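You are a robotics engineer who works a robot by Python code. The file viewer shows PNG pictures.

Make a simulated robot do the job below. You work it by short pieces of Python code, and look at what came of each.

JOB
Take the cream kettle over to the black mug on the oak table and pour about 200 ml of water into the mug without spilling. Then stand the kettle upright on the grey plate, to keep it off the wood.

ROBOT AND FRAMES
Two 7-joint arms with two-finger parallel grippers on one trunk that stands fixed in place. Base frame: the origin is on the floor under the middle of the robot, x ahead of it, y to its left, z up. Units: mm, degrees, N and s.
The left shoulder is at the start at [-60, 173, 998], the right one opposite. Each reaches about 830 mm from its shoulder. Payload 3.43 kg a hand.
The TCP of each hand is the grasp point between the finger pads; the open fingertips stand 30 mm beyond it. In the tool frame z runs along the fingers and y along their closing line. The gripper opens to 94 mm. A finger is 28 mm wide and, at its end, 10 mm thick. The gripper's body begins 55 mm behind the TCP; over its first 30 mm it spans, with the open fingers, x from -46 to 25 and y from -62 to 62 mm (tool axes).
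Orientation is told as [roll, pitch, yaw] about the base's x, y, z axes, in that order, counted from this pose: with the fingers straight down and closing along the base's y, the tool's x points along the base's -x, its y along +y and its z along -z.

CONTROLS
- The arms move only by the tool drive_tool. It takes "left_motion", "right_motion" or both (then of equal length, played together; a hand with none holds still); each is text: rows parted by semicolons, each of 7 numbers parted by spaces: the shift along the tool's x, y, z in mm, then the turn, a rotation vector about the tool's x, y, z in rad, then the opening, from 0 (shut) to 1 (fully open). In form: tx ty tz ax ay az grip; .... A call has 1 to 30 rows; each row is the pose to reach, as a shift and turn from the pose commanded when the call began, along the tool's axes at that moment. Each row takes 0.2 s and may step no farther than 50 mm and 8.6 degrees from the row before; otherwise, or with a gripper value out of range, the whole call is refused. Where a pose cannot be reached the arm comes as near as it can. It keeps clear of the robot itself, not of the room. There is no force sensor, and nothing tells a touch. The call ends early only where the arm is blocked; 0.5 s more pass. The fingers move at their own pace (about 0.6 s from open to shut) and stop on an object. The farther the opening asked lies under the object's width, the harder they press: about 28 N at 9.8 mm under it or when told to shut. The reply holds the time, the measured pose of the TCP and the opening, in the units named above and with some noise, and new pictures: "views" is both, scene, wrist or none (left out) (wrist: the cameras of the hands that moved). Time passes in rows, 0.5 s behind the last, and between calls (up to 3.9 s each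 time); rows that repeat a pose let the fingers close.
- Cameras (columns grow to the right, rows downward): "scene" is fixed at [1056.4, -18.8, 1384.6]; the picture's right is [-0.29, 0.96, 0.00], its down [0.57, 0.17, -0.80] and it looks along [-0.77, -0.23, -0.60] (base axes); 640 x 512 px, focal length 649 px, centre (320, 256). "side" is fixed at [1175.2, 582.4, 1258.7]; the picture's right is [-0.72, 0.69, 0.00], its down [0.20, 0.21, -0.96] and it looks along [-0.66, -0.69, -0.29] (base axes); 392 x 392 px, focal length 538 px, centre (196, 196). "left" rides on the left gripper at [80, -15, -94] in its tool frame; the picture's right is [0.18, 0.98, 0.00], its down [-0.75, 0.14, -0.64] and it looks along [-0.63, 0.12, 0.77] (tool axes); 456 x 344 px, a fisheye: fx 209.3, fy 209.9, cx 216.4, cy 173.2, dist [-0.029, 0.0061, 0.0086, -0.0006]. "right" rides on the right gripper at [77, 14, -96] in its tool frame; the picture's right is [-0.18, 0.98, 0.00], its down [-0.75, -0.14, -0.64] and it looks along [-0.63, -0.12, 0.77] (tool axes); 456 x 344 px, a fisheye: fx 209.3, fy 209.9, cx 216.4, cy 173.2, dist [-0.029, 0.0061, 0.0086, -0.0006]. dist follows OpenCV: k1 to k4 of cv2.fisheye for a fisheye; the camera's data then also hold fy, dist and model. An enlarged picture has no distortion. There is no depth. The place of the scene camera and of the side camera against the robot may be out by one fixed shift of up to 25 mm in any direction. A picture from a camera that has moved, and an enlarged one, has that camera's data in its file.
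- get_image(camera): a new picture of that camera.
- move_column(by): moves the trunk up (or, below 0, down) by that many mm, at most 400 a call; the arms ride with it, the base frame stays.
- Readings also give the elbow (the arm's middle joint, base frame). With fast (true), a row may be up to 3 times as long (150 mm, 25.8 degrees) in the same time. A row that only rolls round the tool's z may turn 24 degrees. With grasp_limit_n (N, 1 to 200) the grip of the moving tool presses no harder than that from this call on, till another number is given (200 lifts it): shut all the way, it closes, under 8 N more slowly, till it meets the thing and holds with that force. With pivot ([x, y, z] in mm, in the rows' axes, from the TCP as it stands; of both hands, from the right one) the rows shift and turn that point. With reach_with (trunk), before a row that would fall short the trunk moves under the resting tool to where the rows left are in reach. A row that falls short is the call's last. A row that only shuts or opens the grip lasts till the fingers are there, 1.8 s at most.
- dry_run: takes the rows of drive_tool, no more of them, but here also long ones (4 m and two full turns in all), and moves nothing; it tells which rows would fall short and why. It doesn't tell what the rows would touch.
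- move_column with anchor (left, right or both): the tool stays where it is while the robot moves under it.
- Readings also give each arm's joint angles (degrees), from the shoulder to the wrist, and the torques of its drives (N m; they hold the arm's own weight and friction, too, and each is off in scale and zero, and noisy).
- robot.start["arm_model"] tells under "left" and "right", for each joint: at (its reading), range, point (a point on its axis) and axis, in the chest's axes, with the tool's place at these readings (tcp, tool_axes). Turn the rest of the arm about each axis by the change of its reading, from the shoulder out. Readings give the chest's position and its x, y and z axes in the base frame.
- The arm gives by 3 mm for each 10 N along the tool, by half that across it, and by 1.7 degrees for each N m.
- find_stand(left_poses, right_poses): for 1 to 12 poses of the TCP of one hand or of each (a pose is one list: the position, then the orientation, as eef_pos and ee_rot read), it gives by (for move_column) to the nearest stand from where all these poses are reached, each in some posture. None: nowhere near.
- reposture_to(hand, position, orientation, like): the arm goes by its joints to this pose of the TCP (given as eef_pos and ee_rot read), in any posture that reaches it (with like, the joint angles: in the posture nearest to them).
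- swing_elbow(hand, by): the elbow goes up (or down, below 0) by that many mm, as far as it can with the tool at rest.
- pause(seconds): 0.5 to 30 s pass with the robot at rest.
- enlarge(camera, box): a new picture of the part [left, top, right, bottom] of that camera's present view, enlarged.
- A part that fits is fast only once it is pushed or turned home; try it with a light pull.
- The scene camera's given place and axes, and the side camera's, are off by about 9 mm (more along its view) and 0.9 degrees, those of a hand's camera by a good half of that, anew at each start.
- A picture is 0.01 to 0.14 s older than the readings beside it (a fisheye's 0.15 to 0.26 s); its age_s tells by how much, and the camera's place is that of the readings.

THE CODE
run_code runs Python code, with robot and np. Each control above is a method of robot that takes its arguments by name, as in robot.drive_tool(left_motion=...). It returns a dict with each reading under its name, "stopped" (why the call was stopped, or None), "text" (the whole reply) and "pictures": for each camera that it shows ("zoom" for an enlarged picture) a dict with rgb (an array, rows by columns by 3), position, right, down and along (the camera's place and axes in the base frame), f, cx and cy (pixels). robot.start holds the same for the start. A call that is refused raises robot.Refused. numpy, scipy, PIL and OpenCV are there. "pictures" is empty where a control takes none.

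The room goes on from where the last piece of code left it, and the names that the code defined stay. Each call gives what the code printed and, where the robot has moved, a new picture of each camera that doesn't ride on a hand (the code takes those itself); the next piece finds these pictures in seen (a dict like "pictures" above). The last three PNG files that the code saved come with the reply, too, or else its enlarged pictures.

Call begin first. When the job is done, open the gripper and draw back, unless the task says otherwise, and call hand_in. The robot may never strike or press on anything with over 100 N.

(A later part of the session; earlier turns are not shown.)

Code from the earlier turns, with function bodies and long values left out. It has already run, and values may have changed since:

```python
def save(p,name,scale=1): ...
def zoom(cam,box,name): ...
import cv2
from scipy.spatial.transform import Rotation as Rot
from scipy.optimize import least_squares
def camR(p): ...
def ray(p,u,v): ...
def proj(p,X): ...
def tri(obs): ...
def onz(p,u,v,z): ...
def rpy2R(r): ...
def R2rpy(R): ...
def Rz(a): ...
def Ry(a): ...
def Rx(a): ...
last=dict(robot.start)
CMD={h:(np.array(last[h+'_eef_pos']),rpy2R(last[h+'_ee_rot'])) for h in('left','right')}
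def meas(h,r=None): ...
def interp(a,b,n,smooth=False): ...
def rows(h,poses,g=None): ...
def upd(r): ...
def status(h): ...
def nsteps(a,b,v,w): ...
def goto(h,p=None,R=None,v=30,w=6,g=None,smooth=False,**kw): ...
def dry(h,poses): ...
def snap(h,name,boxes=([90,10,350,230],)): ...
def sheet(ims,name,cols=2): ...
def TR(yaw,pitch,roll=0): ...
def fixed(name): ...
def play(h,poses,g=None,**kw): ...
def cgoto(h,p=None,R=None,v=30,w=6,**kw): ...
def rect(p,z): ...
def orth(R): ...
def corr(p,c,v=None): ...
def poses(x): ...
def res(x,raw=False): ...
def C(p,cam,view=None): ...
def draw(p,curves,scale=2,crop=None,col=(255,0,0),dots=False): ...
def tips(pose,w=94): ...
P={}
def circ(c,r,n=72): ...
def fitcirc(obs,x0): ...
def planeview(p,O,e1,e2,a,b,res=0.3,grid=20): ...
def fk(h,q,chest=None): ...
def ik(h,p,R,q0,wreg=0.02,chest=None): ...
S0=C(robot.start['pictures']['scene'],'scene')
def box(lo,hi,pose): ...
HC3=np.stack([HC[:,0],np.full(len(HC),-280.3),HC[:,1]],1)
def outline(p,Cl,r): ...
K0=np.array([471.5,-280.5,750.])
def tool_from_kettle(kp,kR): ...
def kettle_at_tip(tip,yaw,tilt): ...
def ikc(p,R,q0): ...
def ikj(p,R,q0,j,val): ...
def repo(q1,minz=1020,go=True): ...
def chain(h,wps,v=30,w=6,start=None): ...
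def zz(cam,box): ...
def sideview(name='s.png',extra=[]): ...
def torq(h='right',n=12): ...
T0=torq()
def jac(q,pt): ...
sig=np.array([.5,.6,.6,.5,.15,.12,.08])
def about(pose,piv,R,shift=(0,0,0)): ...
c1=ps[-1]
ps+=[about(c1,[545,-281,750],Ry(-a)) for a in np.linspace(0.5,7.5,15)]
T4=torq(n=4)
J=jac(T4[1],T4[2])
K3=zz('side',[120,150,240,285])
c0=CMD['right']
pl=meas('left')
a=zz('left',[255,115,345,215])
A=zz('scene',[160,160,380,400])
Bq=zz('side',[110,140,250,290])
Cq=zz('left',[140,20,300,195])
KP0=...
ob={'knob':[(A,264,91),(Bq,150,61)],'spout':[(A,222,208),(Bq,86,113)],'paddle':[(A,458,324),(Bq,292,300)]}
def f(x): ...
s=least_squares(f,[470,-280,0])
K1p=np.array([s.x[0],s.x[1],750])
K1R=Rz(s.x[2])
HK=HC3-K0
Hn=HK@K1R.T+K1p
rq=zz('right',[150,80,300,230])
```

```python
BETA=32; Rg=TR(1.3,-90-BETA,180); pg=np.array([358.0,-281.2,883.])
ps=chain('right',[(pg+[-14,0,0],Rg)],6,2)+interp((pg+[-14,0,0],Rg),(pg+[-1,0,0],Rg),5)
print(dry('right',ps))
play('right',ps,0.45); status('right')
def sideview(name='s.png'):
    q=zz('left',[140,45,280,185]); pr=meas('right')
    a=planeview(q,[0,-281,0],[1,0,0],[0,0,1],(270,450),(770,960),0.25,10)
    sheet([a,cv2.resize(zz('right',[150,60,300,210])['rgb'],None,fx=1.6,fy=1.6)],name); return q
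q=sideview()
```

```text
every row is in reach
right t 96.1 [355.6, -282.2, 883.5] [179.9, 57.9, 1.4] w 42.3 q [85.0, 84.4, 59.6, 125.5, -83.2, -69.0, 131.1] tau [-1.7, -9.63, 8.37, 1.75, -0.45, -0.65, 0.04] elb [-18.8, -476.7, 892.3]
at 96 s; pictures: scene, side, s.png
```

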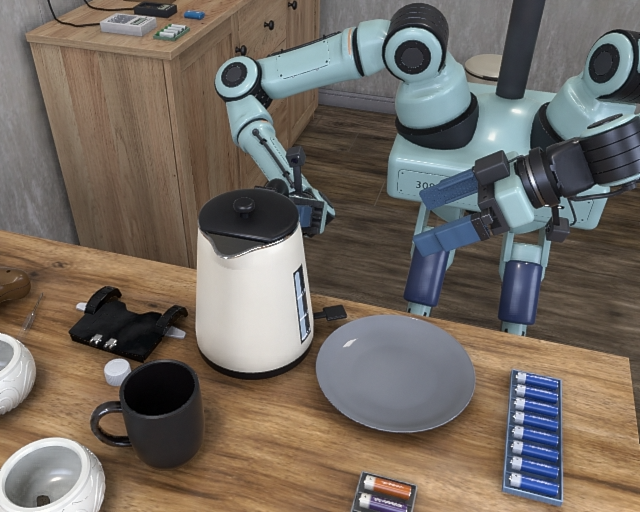

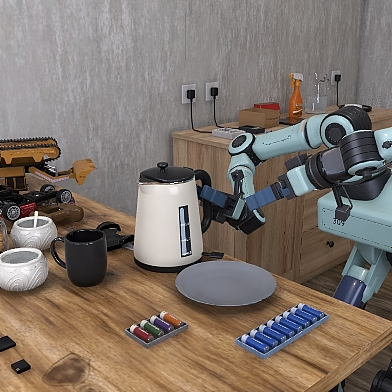

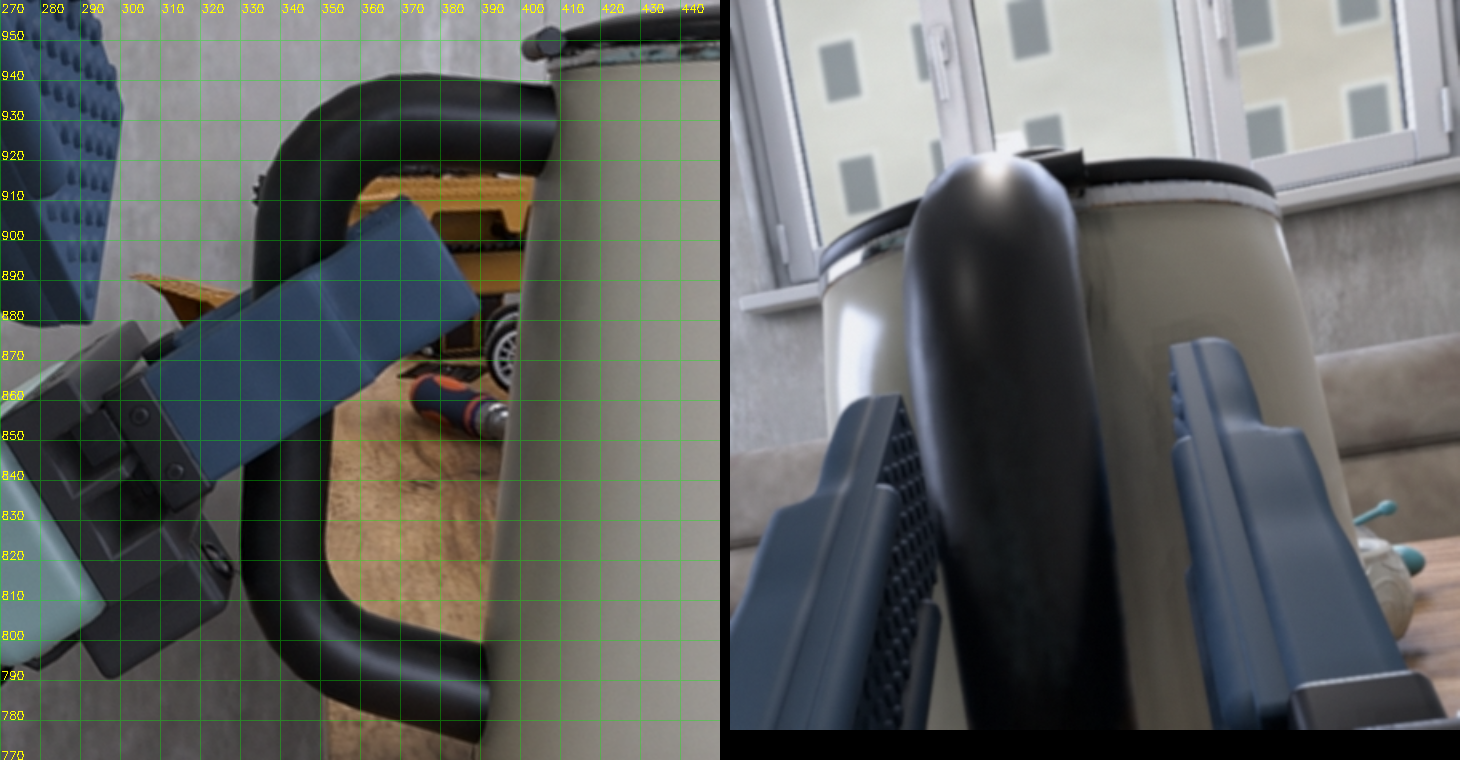

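```python
p0=CMD['right'][0]+[3,0.8,0]
goto('right',p0,Rg,v=1); T0=torq(n=8)
play('right',[(p0,Rg)]*10,[0.38,0.33,0.29,0.25,0.2,0.14,0.08,0,0,0]); status('right')
T1=torq(n=4); print(T1[2],R2rpy(T1[3])); GRASP=(T1[2].copy(),T1[3].copy()); GCMD=CMD['right']
RB=[150,60,300,210]
RG0=zz('right',RB); q=sideview('s0.png')
piv=K1p+K1R@[76,0,0]
ps=[about(GCMD,piv,K1R@Ry(a)@K1R.T) for a in np.linspace(0.4,8,20)]
play('right',ps); status('right')
def load(T):
    J=jac(T[1],T[2]); return np.linalg.lstsq(J[:,[0,2,4]]/sig[:,None],(T[0]-T0[0])/sig,rcond=None)[0]
T2=torq(n=4); print(load(T2))
q=sideview()
```

```text
tau [ -2.96 -10.18   9.79   2.68  -0.8   -0.77   0.12] sd [0.14 0.15 0.1  0.16 0.05 0.05 0.02]
right t 103.4 [357.3, -280.7, 882.0] [180.0, 58.6, 1.4] w 27.6 q [84.6, 84.2, 59.8, 125.6, -82.0, -68.6, 130.4] tau [-2.4, -10.21, 9.84, 2.76, -0.79, -0.91, 0.16] elb [-17.2, -477.3, 891.5]
tau [-2.27 -9.94  9.77  2.72 -0.85 -0.92  0.18] sd [0.09 0.18 0.17 0.11 0.04 0.02 0.03]
[ 357.3 -280.7  882. ] [180.   58.6   1.4]
right t 109.8 [379.1, -279.6, 905.1] [179.7, 66.2, 1.2] w 27.6 q [84.2, 78.5, 65.0, 130.5, -66.9, -63.8, 124.6] tau [-1.48, -11.27, 11.39, 2.29, -1.31, -1.21, 0.01] elb [-3.8, -483.3, 922.9]
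tau [ -2.42 -11.    11.46   2.34  -1.45  -1.4   -0.  ] sd [0.11 0.07 0.07 0.19 0.02 0.02 0.04]
[ 0.4   0.56 -0.91]
at 112 s; pictures: scene, side, s0.png, s.png
```

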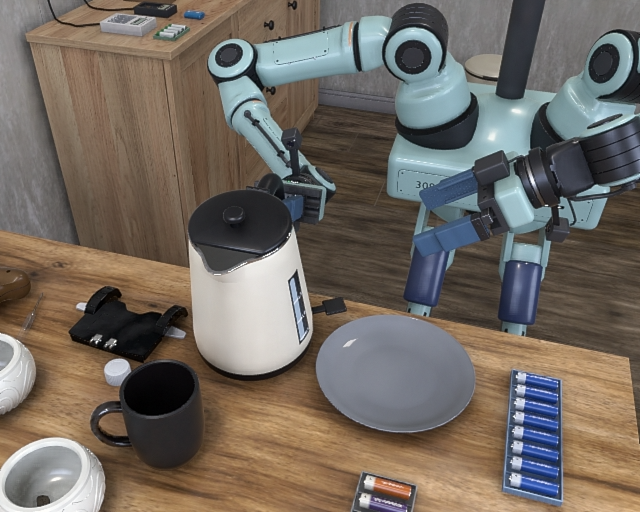

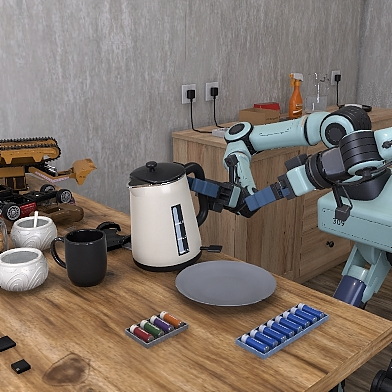

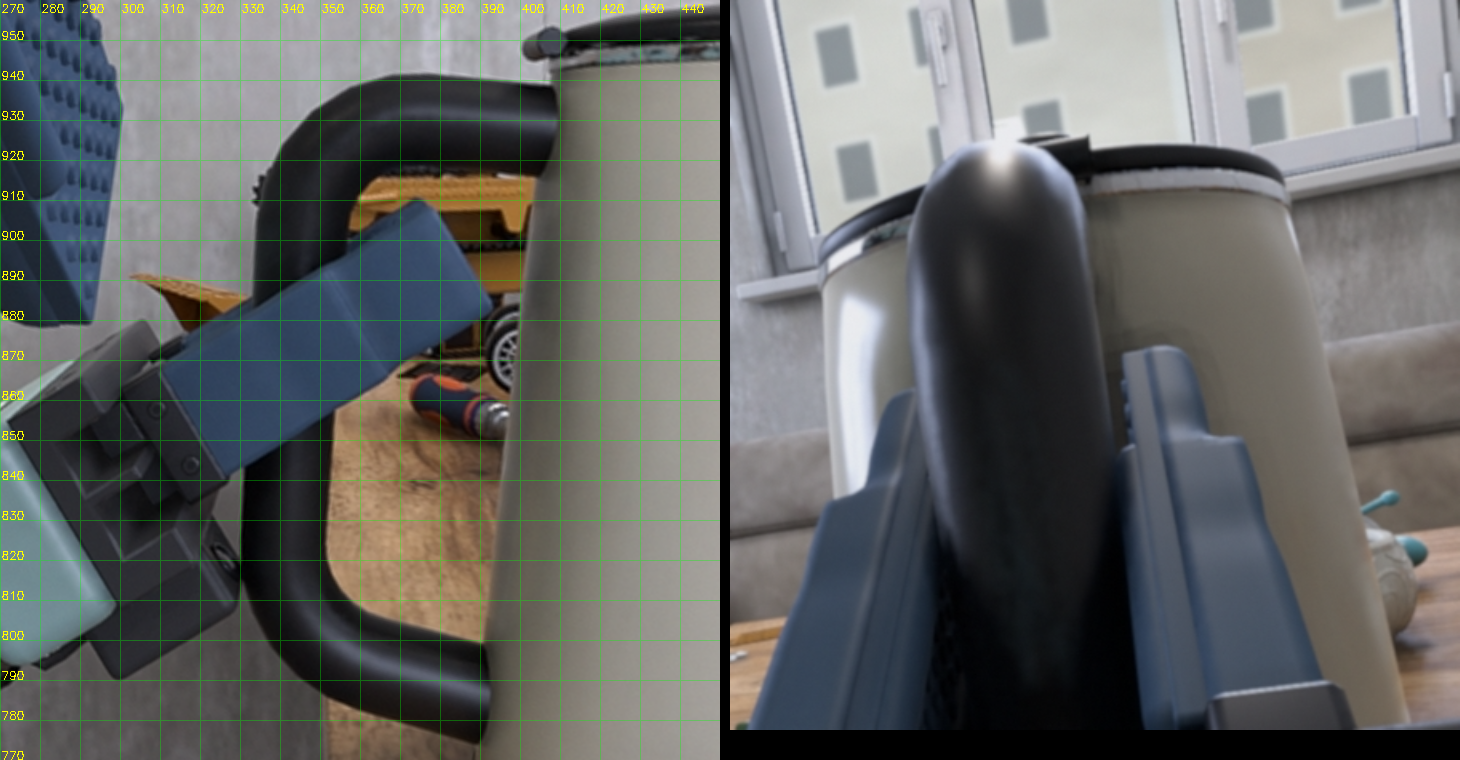

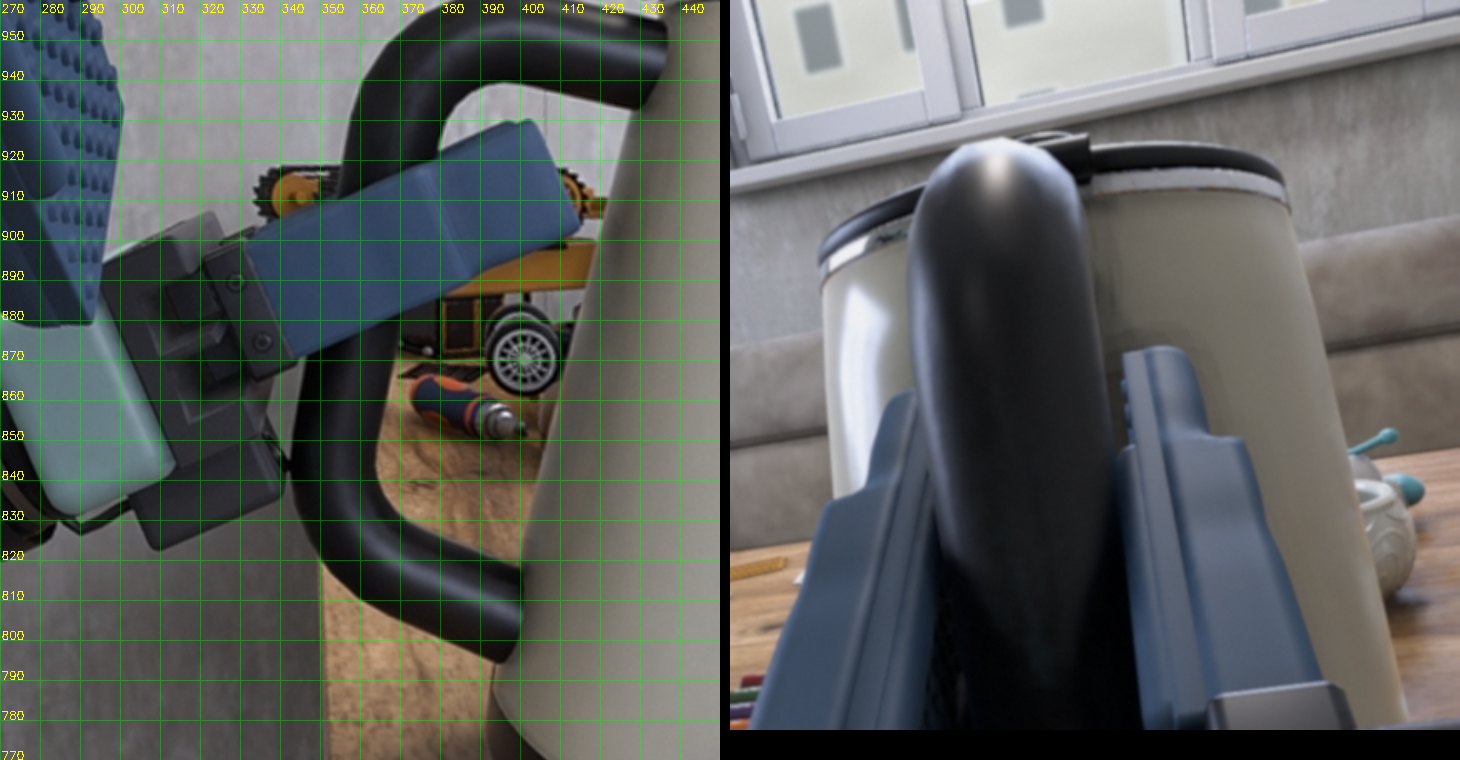

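```python
def slip(ref=None,save_=None):
    q=zz('right',RB); a=cv2.cvtColor((ref or RG0)['rgb'],cv2.COLOR_RGB2GRAY).astype('f4'); b=cv2.cvtColor(q['rgb'],cv2.COLOR_RGB2GRAY).astype('f4')
    out=[]
    for (l,t,r,bt) in((250,96,330,135),(62,128,112,175)):
        m=cv2.matchTemplate(b,a[t:bt,l:r],cv2.TM_CCOEFF_NORMED); _,mx,_,loc=cv2.minMaxLoc(m); out.append((loc[0]-l,loc[1]-t,round(mx,2)))
    print('slip px',out,'f',q['f']); return q
slip()
goto('right',CMD['right'][0]+[0,0,20],v=1.5); status('right'); slip()
T3=torq(n=6); print(load(T3)); status('right'); slip()
q=sideview()
```

```text
slip px [(0, 0, 1.0), (3, -2, 0.91)] f 535.9
right t 116.0 [380.3, -278.5, 927.3] [179.8, 66.1, 1.4] w 27.6 q [84.5, 76.3, 68.0, 132.7, -63.0, -63.4, 123.3] tau [-3.48, -12.86, 16.38, 3.85, -3.69, -2.93, 0.03] elb [-4.2, -487.8, 941.5]
slip px [(1, 2, 0.99), (3, 0, 0.88)] f 535.9
tau [ -4.19 -12.38  16.47   3.5   -3.72  -2.87   0.08] sd [0.07 0.22 0.2  0.2  0.03 0.03 0.04]
[ 0.63  9.76 -2.08]
right t 119.1 [380.7, -278.4, 927.7] [179.8, 65.9, 1.3] w 27.6 q [84.5, 76.3, 68.0, 132.6, -63.0, -63.4, 123.3] tau [-4.09, -12.31, 16.38, 3.47, -3.69, -2.88, 0.0] elb [-4.2, -487.8, 941.5]
slip px [(0, 2, 0.99), (2, 1, 0.87)] f 535.9
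at 119 s; pictures: scene, side, s.png
```

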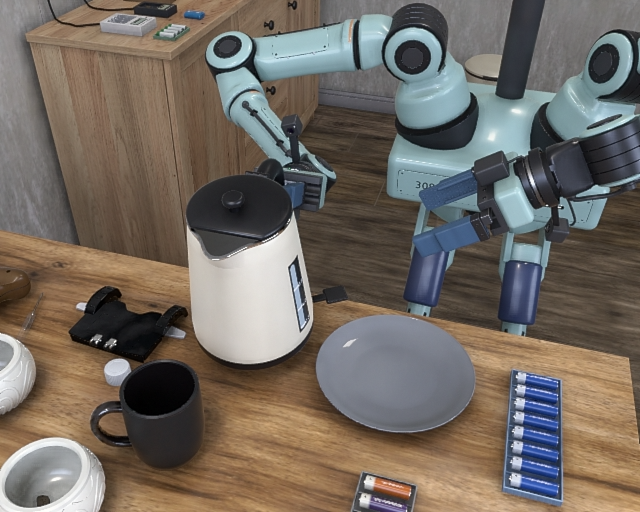

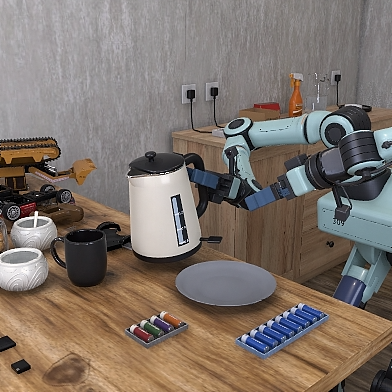

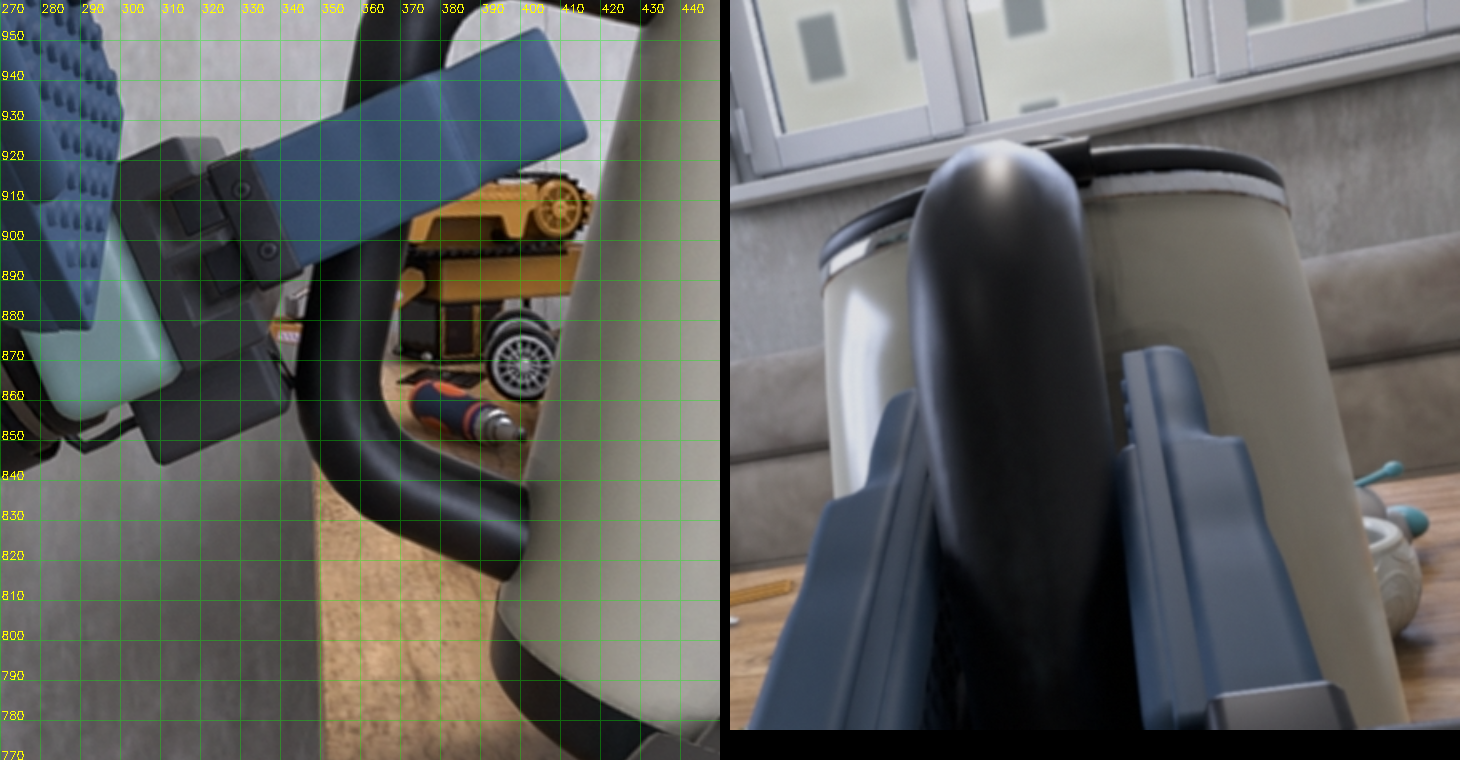

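```python
for v,a,b in((0.5,(277,427),(125,331)),(1.0,(266,335),(120,255)),(1.5,(252,224),(115,167))):
    X,e=tri([(P['sc_g'],*a),(P['si_g'],*b)]); X=X-K0; print(v,X,np.hypot(X[0],X[1]),e)
GK=(K1R.T@(GRASP[0]-K1p),K1R.T@GRASP[1])
TIPK=np.array([78.3,0,194.])
def rout(z): return np.interp(z,[0,12,20,194],[76,77.5,79,61.])
def spout(z,a): return 17*np.clip((z-160)/34,0,1)**1.5*np.exp(-(a/0.33)**2)
zz_,aa=np.meshgrid(np.linspace(0,194,50),np.linspace(-np.pi,np.pi,145)); rr=rout(zz_)+spout(zz_,aa)
SURF=np.stack([rr*np.cos(aa),rr*np.sin(aa),zz_],-1).reshape(-1,3)
g=np.mgrid[-80:80:2.,-80:80:2.,10:194:2.].reshape(3,-1).T+1
ins=np.hypot(g[:,0],g[:,1])<rout(g[:,2])+spout(g[:,2],np.arctan2(g[:,1],g[:,0]))-2.5
VOX=g[ins&(g[:,2]>12)]
print('vol at z',[(z,round((VOX[:,2]<z).sum()*8/1000)) for z in(40,70,100,194)])
def vkeep(t):
    n=Ry(t)[2]; h=(TIPK-[2.5,0,0])@n; return np.clip((h-VOX@n)/2+.5,0,1).sum()*8/1000
TT=np.arange(30,95,1.); VV=np.array([vkeep(t) for t in TT]); print([(int(t),int(v)) for t,v in zip(TT[::3],VV[::3])])
MUG=np.array([661,-307.9,850.]); YAW=-9; FW=Rz(YAW)[:,0]
def clear(kp,kR):
    W=SURF@kR.T+kp; r=np.hypot(W[:,0]-MUG[0],W[:,1]-MUG[1])
    dm=np.hypot(np.maximum(r-42,0),np.maximum(W[:,2]-850,0)).min()
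    return round(dm,1),round(W[:,2].min()-750,1)
for t in(30,40,45,50,55,60,65,70,75,80,85):
    for h in np.arange(8,120,1.):
        c=clear(*kettle_at_tip(MUG-12*FW+[0,0,h],YAW,t))
        if c[0]>=11 and c[1]>=20: break
    print(t,h,c)
```

```text
0.5 [18.37 74.19 41.93] 76.42687854931692 [0.0, 0.0]
1.0 [18.09 71.3  71.83] 73.56257841379878 [0.1, 0.1]
1.5 [ 17.07  67.59 105.68] 69.71718790036981 [0.3, 0.3]
vol at z [(40, 502), (70, 1003), (100, 1462), (194, 2658)]
[(30, 2132), (33, 2059), (36, 1978), (39, 1889), (42, 1788), (45, 1673), (48, 1543), (51, 1390), (54, 1226), (57, 1064), (60, 909), (63, 764), (66, 628), (69, 503), (72, 388), (75, 286), (78, 195), (81, 118), (84, 57), (87, 16), (90, 0), (93, 0)]
30 87.0 (np.float64(25.4), np.float64(20.1))
40 68.0 (np.float64(30.5), np.float64(20.9))
45 56.0 (np.float64(29.2), np.float64(20.4))
50 43.0 (np.float64(25.6), np.float64(20.1))
55 30.0 (np.float64(20.2), np.float64(20.6))
60 15.0 (np.float64(11.8), np.float64(20.0))
65 11.0 (np.float64(11.0), np.float64(31.1))
70 11.0 (np.float64(11.3), np.float64(46.8))
75 11.0 (np.float64(11.3), np.float64(63.0))
80 11.0 (np.float64(11.3), np.float64(79.6))
85 11.0 (np.float64(11.3), np.float64(95.2))
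at 119 s; pictures: none, as the robot has not moved
```

```python
cgoto('left',[560,-50,930],TR(-70,-50),v=20); status('left')
def hof(t): return np.interp(t,[30,40,45,50,55,60,65,70],[95,72,59,46,33,20,15,14])
OFF=np.zeros(3)
def pourpose(t,dh=0): return tool_from_kettle(*kettle_at_tip(MUG-12*FW+[0,0,hof(t)+dh]+OFF,YAW,t))
def kettle_from_tool(pose):
    kR=pose[1]@GK[1].T; return pose[0]-kR@GK[0],kR
def kstat(pose=None):
    kp,kR=kettle_from_tool(pose or meas('right')); e=Rot.from_matrix(kR).as_euler('ZYX',degrees=True)
    print('kettle base',kp,'tip',kp+kR@TIPK,'yaw,tilt,roll',e,'clear',clear(kp,kR)); return e[1]
kstat(); kstat(CMD['right'])
w1=(CMD['right'][0]+[0,0,15],CMD['right'][1])
w2=tool_from_kettle(*kettle_at_tip([600,-295,962],-5,18))
ps=chain('right',[w1,w2,pourpose(30)],3,0.6)
print(len(ps),[min(clear(*kettle_from_tool(p))[i] for p in ps) for i in(0,1)])
print(dry('right',chain('right',[w1,w2]+[pourpose(t) for t in(30,45,60,70,80)],30,6)))
play('right',ps); status('right'); kstat(); slip()
```

```text
left t 122.2 [559.8, -50.5, 929.4] [-0.4, -49.3, -69.8] w 93.9 q [5.8, 56.2, 42.0, 57.9, -16.0, 45.0, -57.6] tau [-4.42, -14.82, 4.07, -4.68, 0.45, -0.48, 0.07] elb [241.0, 230.8, 1097.6]
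kettle base [ 474.36 -276.92  782.62] tip [ 576.64 -274.17  965.1 ] yaw,tilt,roll [ 1.35  7.3  -0.1 ] clear (np.float64(65.1), np.float64(23.0))
kettle base [ 473.71 -278.56  782.16] tip [ 576.32 -276.4   964.46] yaw,tilt,roll [ 1.18  7.4  -0.01] clear (np.float64(65.3), np.float64(22.4))
48 [np.float64(28.6), np.float64(25.4)]
every row is in reach
right t 133.8 [458.3, -275.1, 986.5] [-175.8, 88.5, -4.6] w 27.6 q [72.1, 54.7, 84.3, 130.3, -3.4, -66.2, 107.2] tau [-6.08, -15.53, 17.1, -3.54, -4.21, -1.41, 0.04] elb [64.6, -465.5, 1053.0]
kettle base [ 488.59 -280.2   816.56] tip [ 651.18 -305.78  945.7 ] yaw,tilt,roll [-8.87 29.9   0.06] clear (np.float64(27.0), np.float64(28.7))
slip px [(-5, 3, 0.96), (341, 141, 0.69)] f 535.9
at 134 s; pictures: scene, side, 282_zoom.png
```

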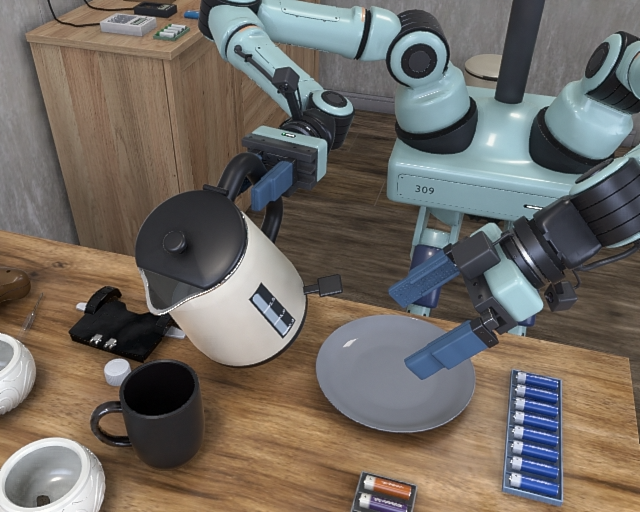

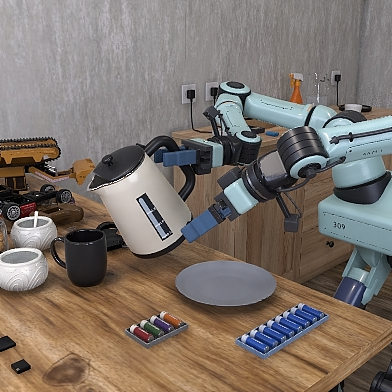

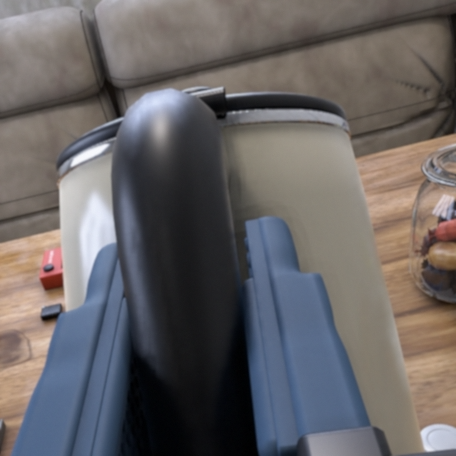

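```python
def overlay(name='s.png'):
    kp,kR=kettle_from_tool(meas('right')); W=lambda X: np.atleast_2d(X)@kR.T+kp
    a=np.linspace(-np.pi,np.pi,100); r=61+spout(194,a); rim=W(np.stack([r*np.cos(a),r*np.sin(a),np.full(100,194)],1))
    cv=[rim,W(circ([0,0,0],76)),W(KP0['knob']),W(KP0['paddle']),W(TIPK),circ(MUG,41),np.array([kp+kR@TIPK,(kp+kR@TIPK)*[1,1,0]+[0,0,850]])]
    V=[zz('scene',[90,170,350,440]),zz('side',[45,135,205,295]),zz('left',[90,10,290,190])]
    sheet([draw(V[0],cv,1.3),draw(V[1],cv,1.7),draw(V[2],cv,1.45)],name,3); return V
def wiggle(t):
    out=[]
    for d in(3,-3):
        play('right',[tool_from_kettle(*kettle_at_tip(MUG-12*FW+[0,0,hof(t)+dz]+OFF,YAW,t)) for dz in np.r_[np.linspace(0,d*3,5),np.linspace(d*3,0,8)]]); out.append(torq(n=16))
    return out
WB=wiggle(30)
V=overlay(); kstat()
```

```text
tau [ -5.53 -15.07  16.78  -3.53  -4.26  -1.48   0.08] sd [0.17 0.14 0.16 0.22 0.03 0.03 0.02]
tau [ -5.64 -15.04  16.76  -3.85  -4.22  -1.59   0.08] sd [0.18 0.16 0.22 0.12 0.02 0.04 0.03]
kettle base [ 486.01 -279.95  815.15] tip [ 649.5  -305.72  943.12] yaw,tilt,roll [-8.86 30.31  0.09] clear (np.float64(28.1), np.float64(26.8))
at 156 s; pictures: scene, side
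```

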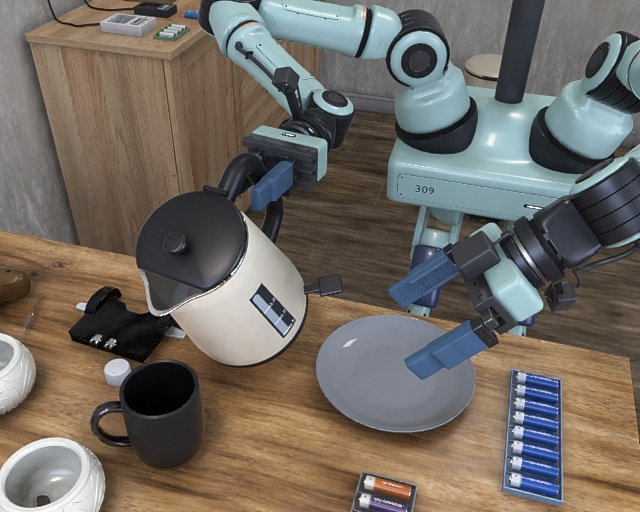

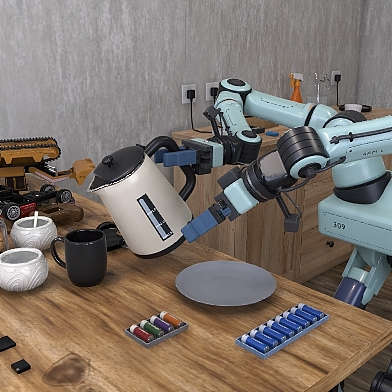

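View /workdir/runs/start0/s.png

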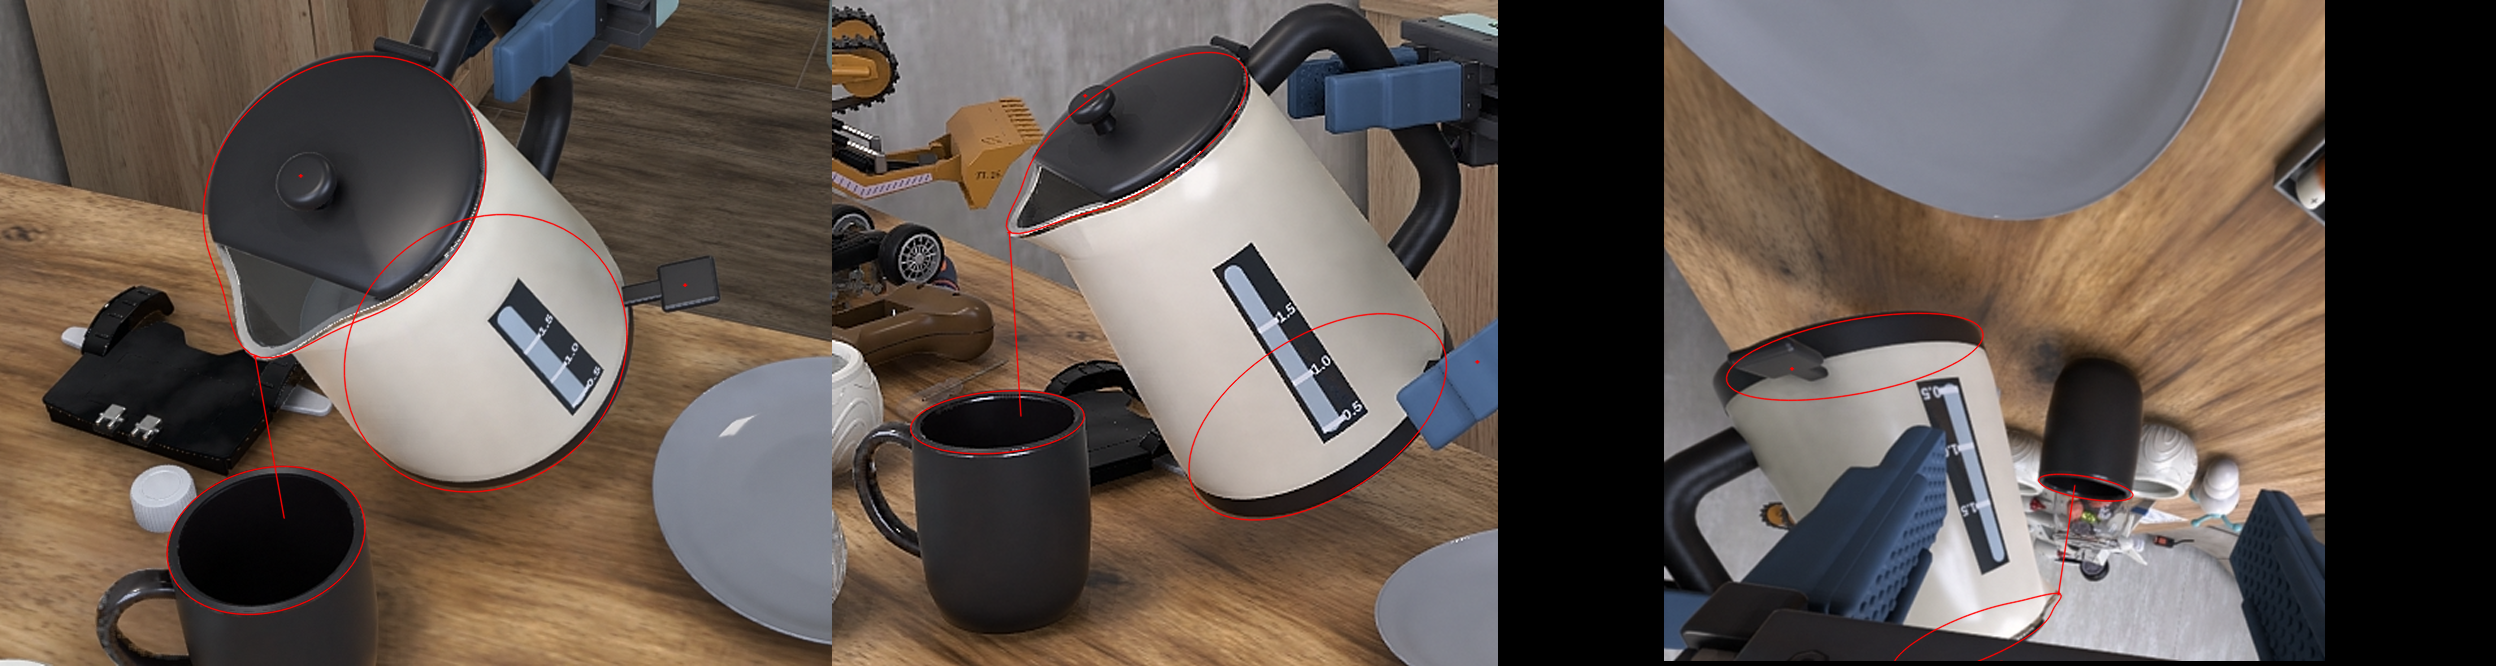

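```python
TILT=30.
def tilt_to(t,rate=0.5):
    global TILT
    n=max(1,int(np.ceil(abs(t-TILT)/rate))); s=np.arange(1,n+1)/n
    play('right',[pourpose(TILT+(t-TILT)*k) for k in s]); TILT=t
def spoutzoom():
    kp,kR=kettle_from_tool(meas('right')); u,v=proj(S0,kp+kR@TIPK)[0]
    return zz('scene',[int(u-40),int(v-70),int(u+70),int(v+18)])
SP30=spoutzoom(); KT30=kettle_from_tool(meas('right'))
tilt_to(48); upd(robot.pause(seconds=1.5)); status('right'); kstat(); slip()
SP48=spoutzoom(); KT48=kettle_from_tool(meas('right'))
def gam(im,g=0.6): return (255*(im/255.)**g).astype('u1')
sheet([gam(SP30['rgb']),gam(SP48['rgb'])],'s.png')
```

```text
right t 166.6 [476.7, -277.2, 1001.4] [-0.4, 73.6, 170.5] w 27.6 q [71.7, 39.5, 88.9, 122.4, 30.4, -52.6, 100.3] tau [-5.98, -14.38, 15.53, -7.27, -3.27, -0.8, 0.05] elb [59.8, -432.4, 1137.4]
kettle base [ 453.93 -273.95  830.25] tip [ 647.72 -305.36  902.56] yaw,tilt,roll [-9.17 47.8   0.04] clear (np.float64(31.1), np.float64(23.9))
slip px [(-3, 5, 0.89), (25, -7, 0.69)] f 535.9
at 167 s; pictures: scene, side, s.png
```

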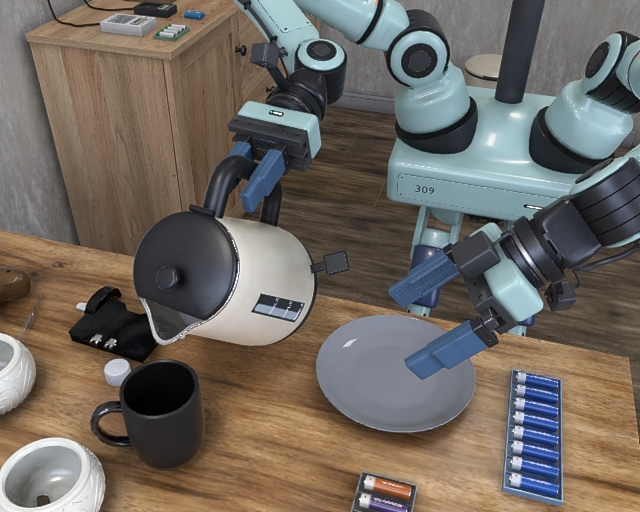

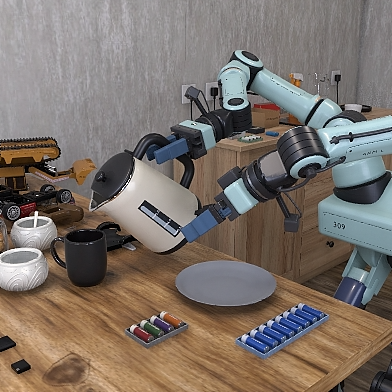

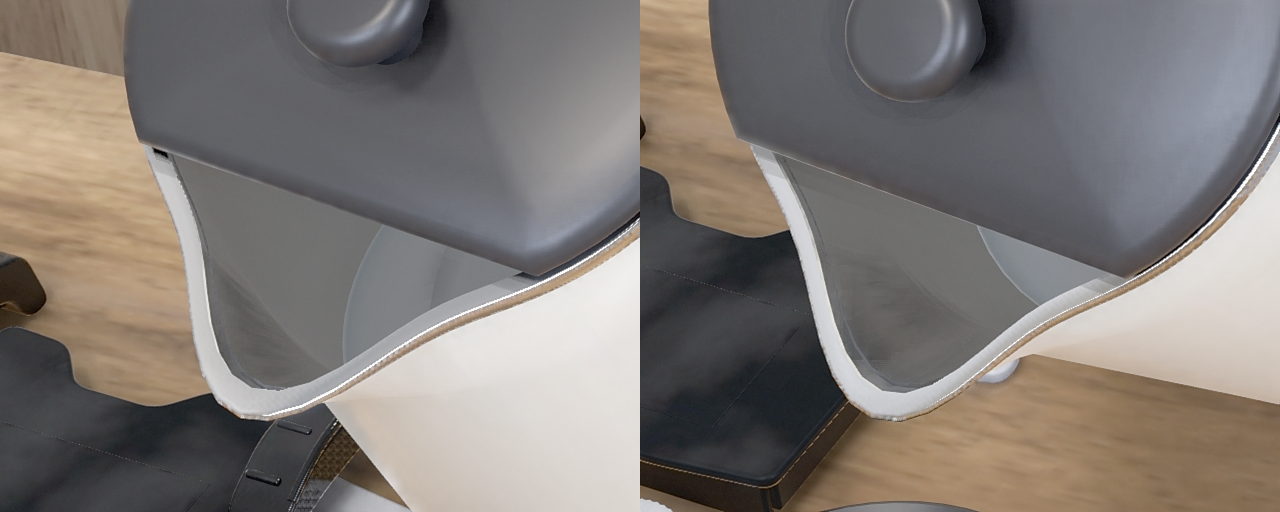

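```python
def wline(p,KT,pts):
    kp,kR=KT; hs=[]
    for u,v in pts:
        o,d=ray(p,u,v); s=np.arange(400,1100,0.2); X=o+s[:,None]*d; L=(X-kp)@kR
        ins=(np.hypot(L[:,0],L[:,1])<rout(L[:,2])+spout(L[:,2],np.arctan2(L[:,1],L[:,0]))-2.5)&(L[:,2]<194)&(L[:,2]>12)
        i=np.where(ins)[0][-1]; h=X[i,2]; hs.append(h)
        print(L[i],round(h,1),round(((VOX@kR[2]+kp[2])<h).sum()*8/1000))
wline(SP30,KT30,[(383,226),(362,260),(348,300),(343,345)])
wline(SP48,KT48,[(338,228),(355,260),(375,286),(397,303)])
```

```text
[  7.38 -72.08  58.44] 861.8 721
[ 16.88 -70.01  63.28] 861.2 709
[ 26.68 -66.45  67.02] 859.5 676
[ 36.33 -61.47  69.12] 856.4 619
[ 52.96 -42.02 105.72] 862.0 657
[ 57.56 -35.15 107.48] 859.8 617
[ 60.93 -28.69 108.23] 857.8 583
[ 63.02 -24.66 104.92] 854.0 520
at 167 s; pictures: none, as the robot has not moved
```

```python
tilt_to(57,0.35); upd(robot.pause(seconds=1.5)); status('right'); kstat(); slip()
SP57=spoutzoom(); KT57=kettle_from_tool(meas('right'))
sheet([gam(SP57['rgb']),zz('left',[180,70,280,160])['rgb'],zz('side',[55,190,135,270])['rgb']],'s.png',3)
```

```text
right t 173.9 [495.7, -281.0, 1003.2] [-0.8, 64.6, 170.2] w 27.6 q [67.5, 33.6, 85.3, 113.8, 49.0, -44.9, 90.5] tau [-5.96, -15.33, 14.65, -8.27, -2.52, 0.0, 0.09] elb [67.3, -408.2, 1164.4]
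kettle base [ 446.88 -272.94  837.75] tip [ 649.45 -305.72  878.46] yaw,tilt,roll [-8.77 56.8   0.45] clear (np.float64(20.2), np.float64(24.2))
slip px [(-7, 4, 0.86), (339, 281, 0.7)] f 535.9
at 174 s; pictures: scene, side, s.png
```

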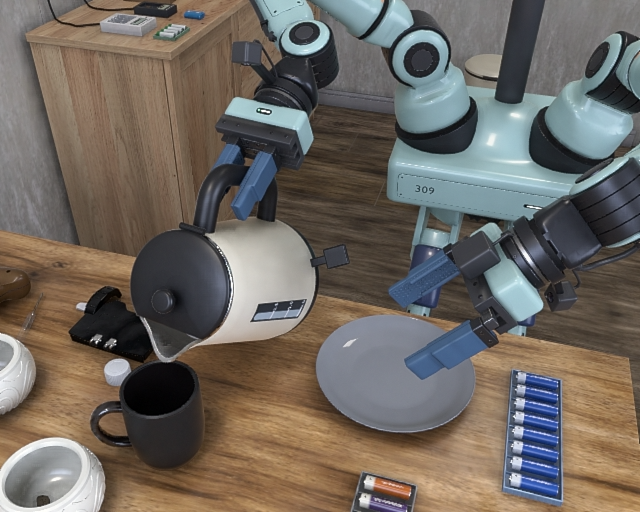

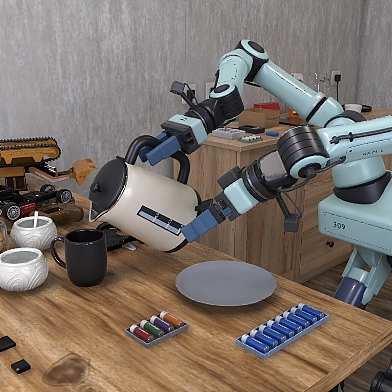

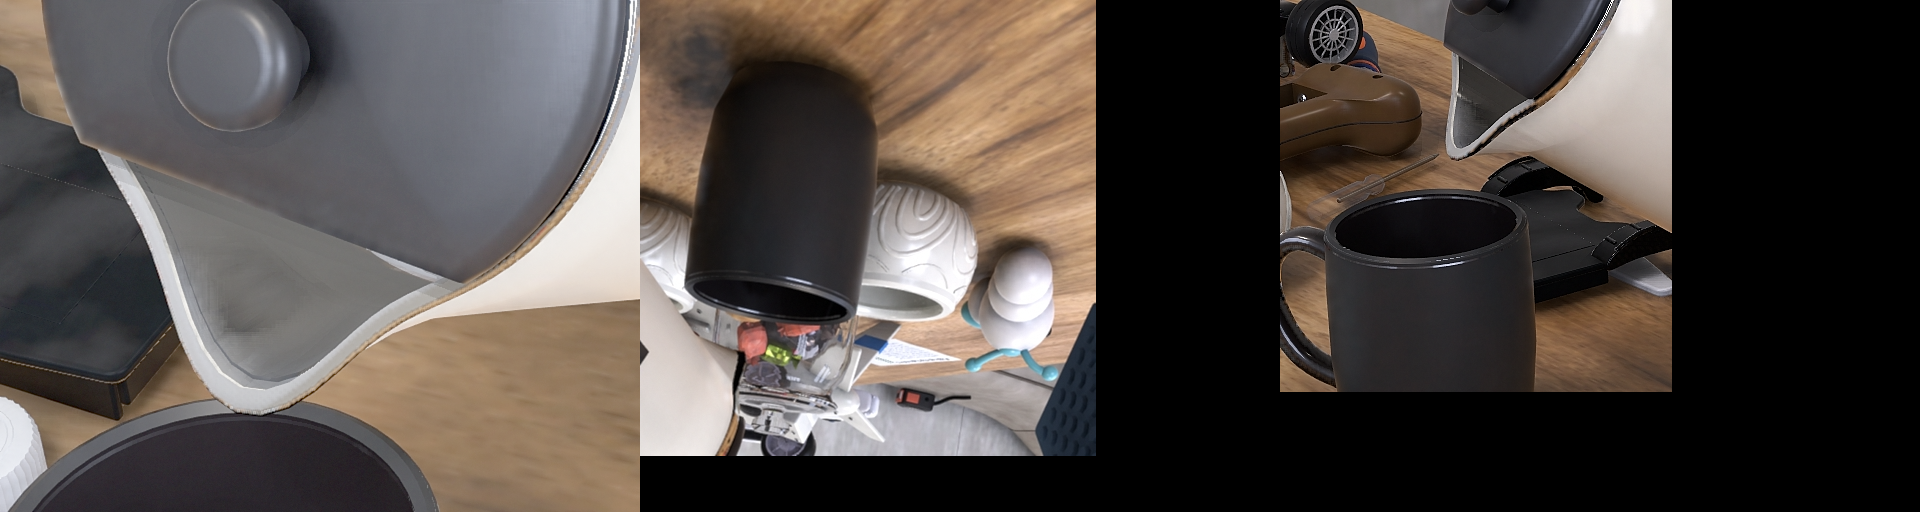

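```python
wline(SP57,KT57,[(368,249),(400,267),(428,280)])
tilt_to(61,0.25); upd(robot.pause(seconds=1.5)); status('right'); kstat()
SP61=spoutzoom(); KT61=kettle_from_tool(meas('right'))
sheet([gam(SP61['rgb']),zz('left',[180,70,280,160])['rgb'],zz('side',[65,200,125,260])['rgb']],'s.png',3)
```

```text
[ 62.64 -18.09 128.94] 855.9 577
[ 64.42 -11.43 126.97] 853.3 533
[ 65.33  -5.52 125.67] 851.9 509
right t 180.3 [504.0, -283.4, 1004.4] [0.0, 60.3, 170.8] w 27.6 q [64.6, 32.7, 83.6, 109.0, 59.4, -43.7, 81.6] tau [-6.14, -16.18, 14.1, -8.72, -2.28, 0.53, 0.07] elb [76.8, -399.0, 1167.3]
kettle base [ 442.93 -274.25  843.13] tip [ 647.91 -307.62  868.34] yaw,tilt,roll [-9.44 61.1  -0.21] clear (np.float64(15.7), np.float64(26.6))
at 180 s; pictures: scene, side, s.png
```

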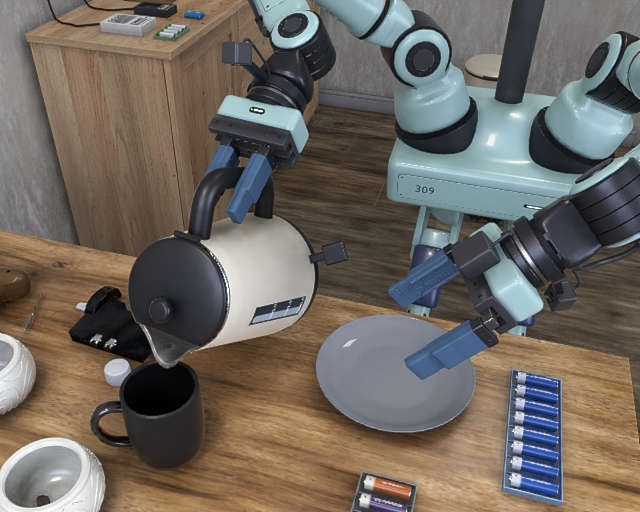

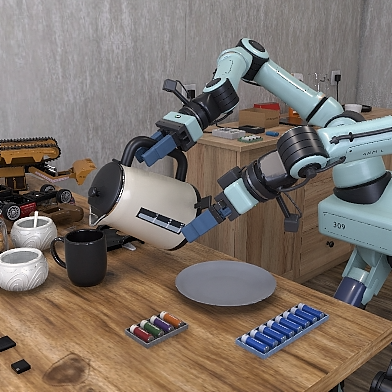

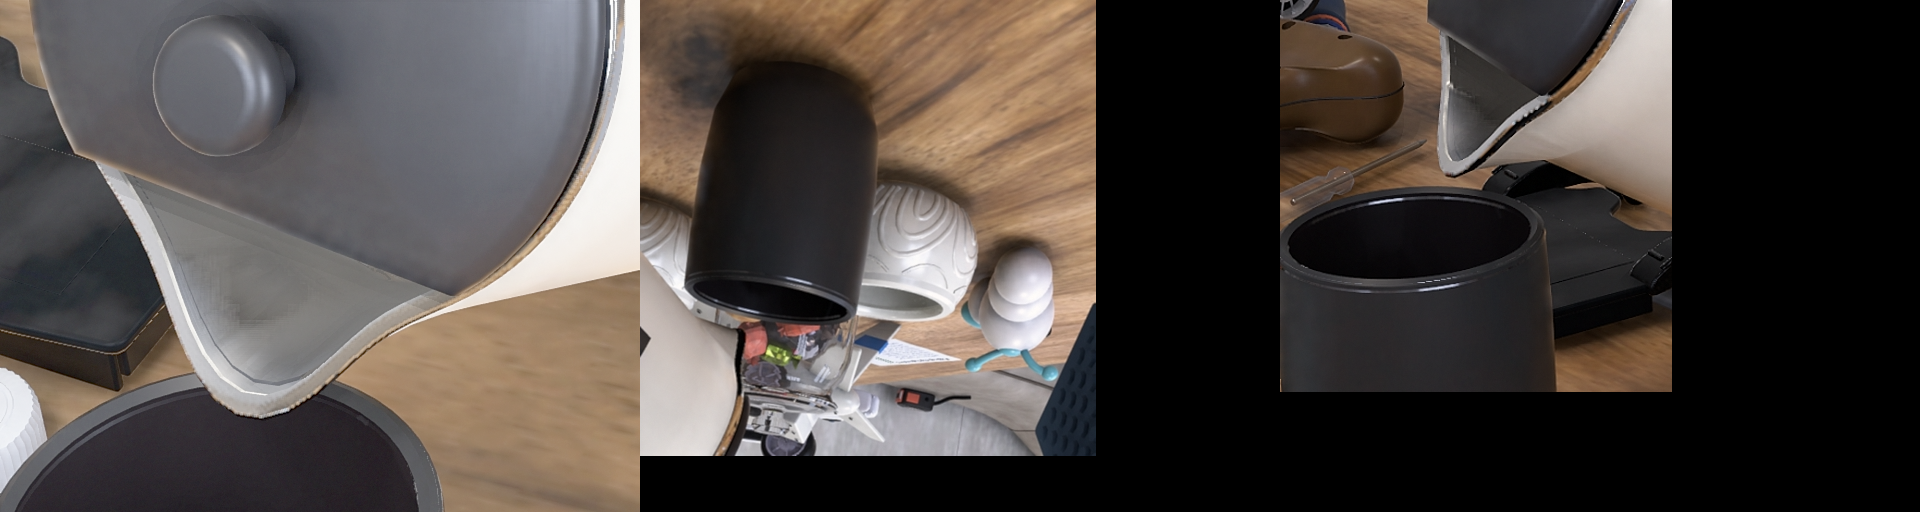

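```python
SPB=[115,310,215,410]
LOG=[]
def look(name='s.png'):
    t=kstat(); a=zz('scene',SPB); LOG.append((t,kettle_from_tool(meas('right')),a,last['time_s']))
    sheet([gam(a['rgb']),zz('left',[180,70,280,160])['rgb'],zz('side',[65,200,125,260])['rgb']],name,3); return a
tilt_to(63.5,0.25); upd(robot.pause(seconds=1.5)); status('right'); a=look()
```

```text
right t 184.2 [510.5, -284.0, 1008.7] [-0.1, 58.1, 171.2] w 27.6 q [62.6, 31.9, 82.4, 105.8, 65.7, -42.9, 76.1] tau [-6.32, -17.3, 14.29, -8.78, -2.15, 0.84, 0.12] elb [76.1, -398.1, 1172.6]
kettle base [ 443.3  -274.3   849.92] tip [ 649.36 -306.06  867.13] yaw,tilt,roll [-8.87 63.3  -0.12] clear (np.float64(15.4), np.float64(32.0))
at 184 s; pictures: scene, side, s.png
```

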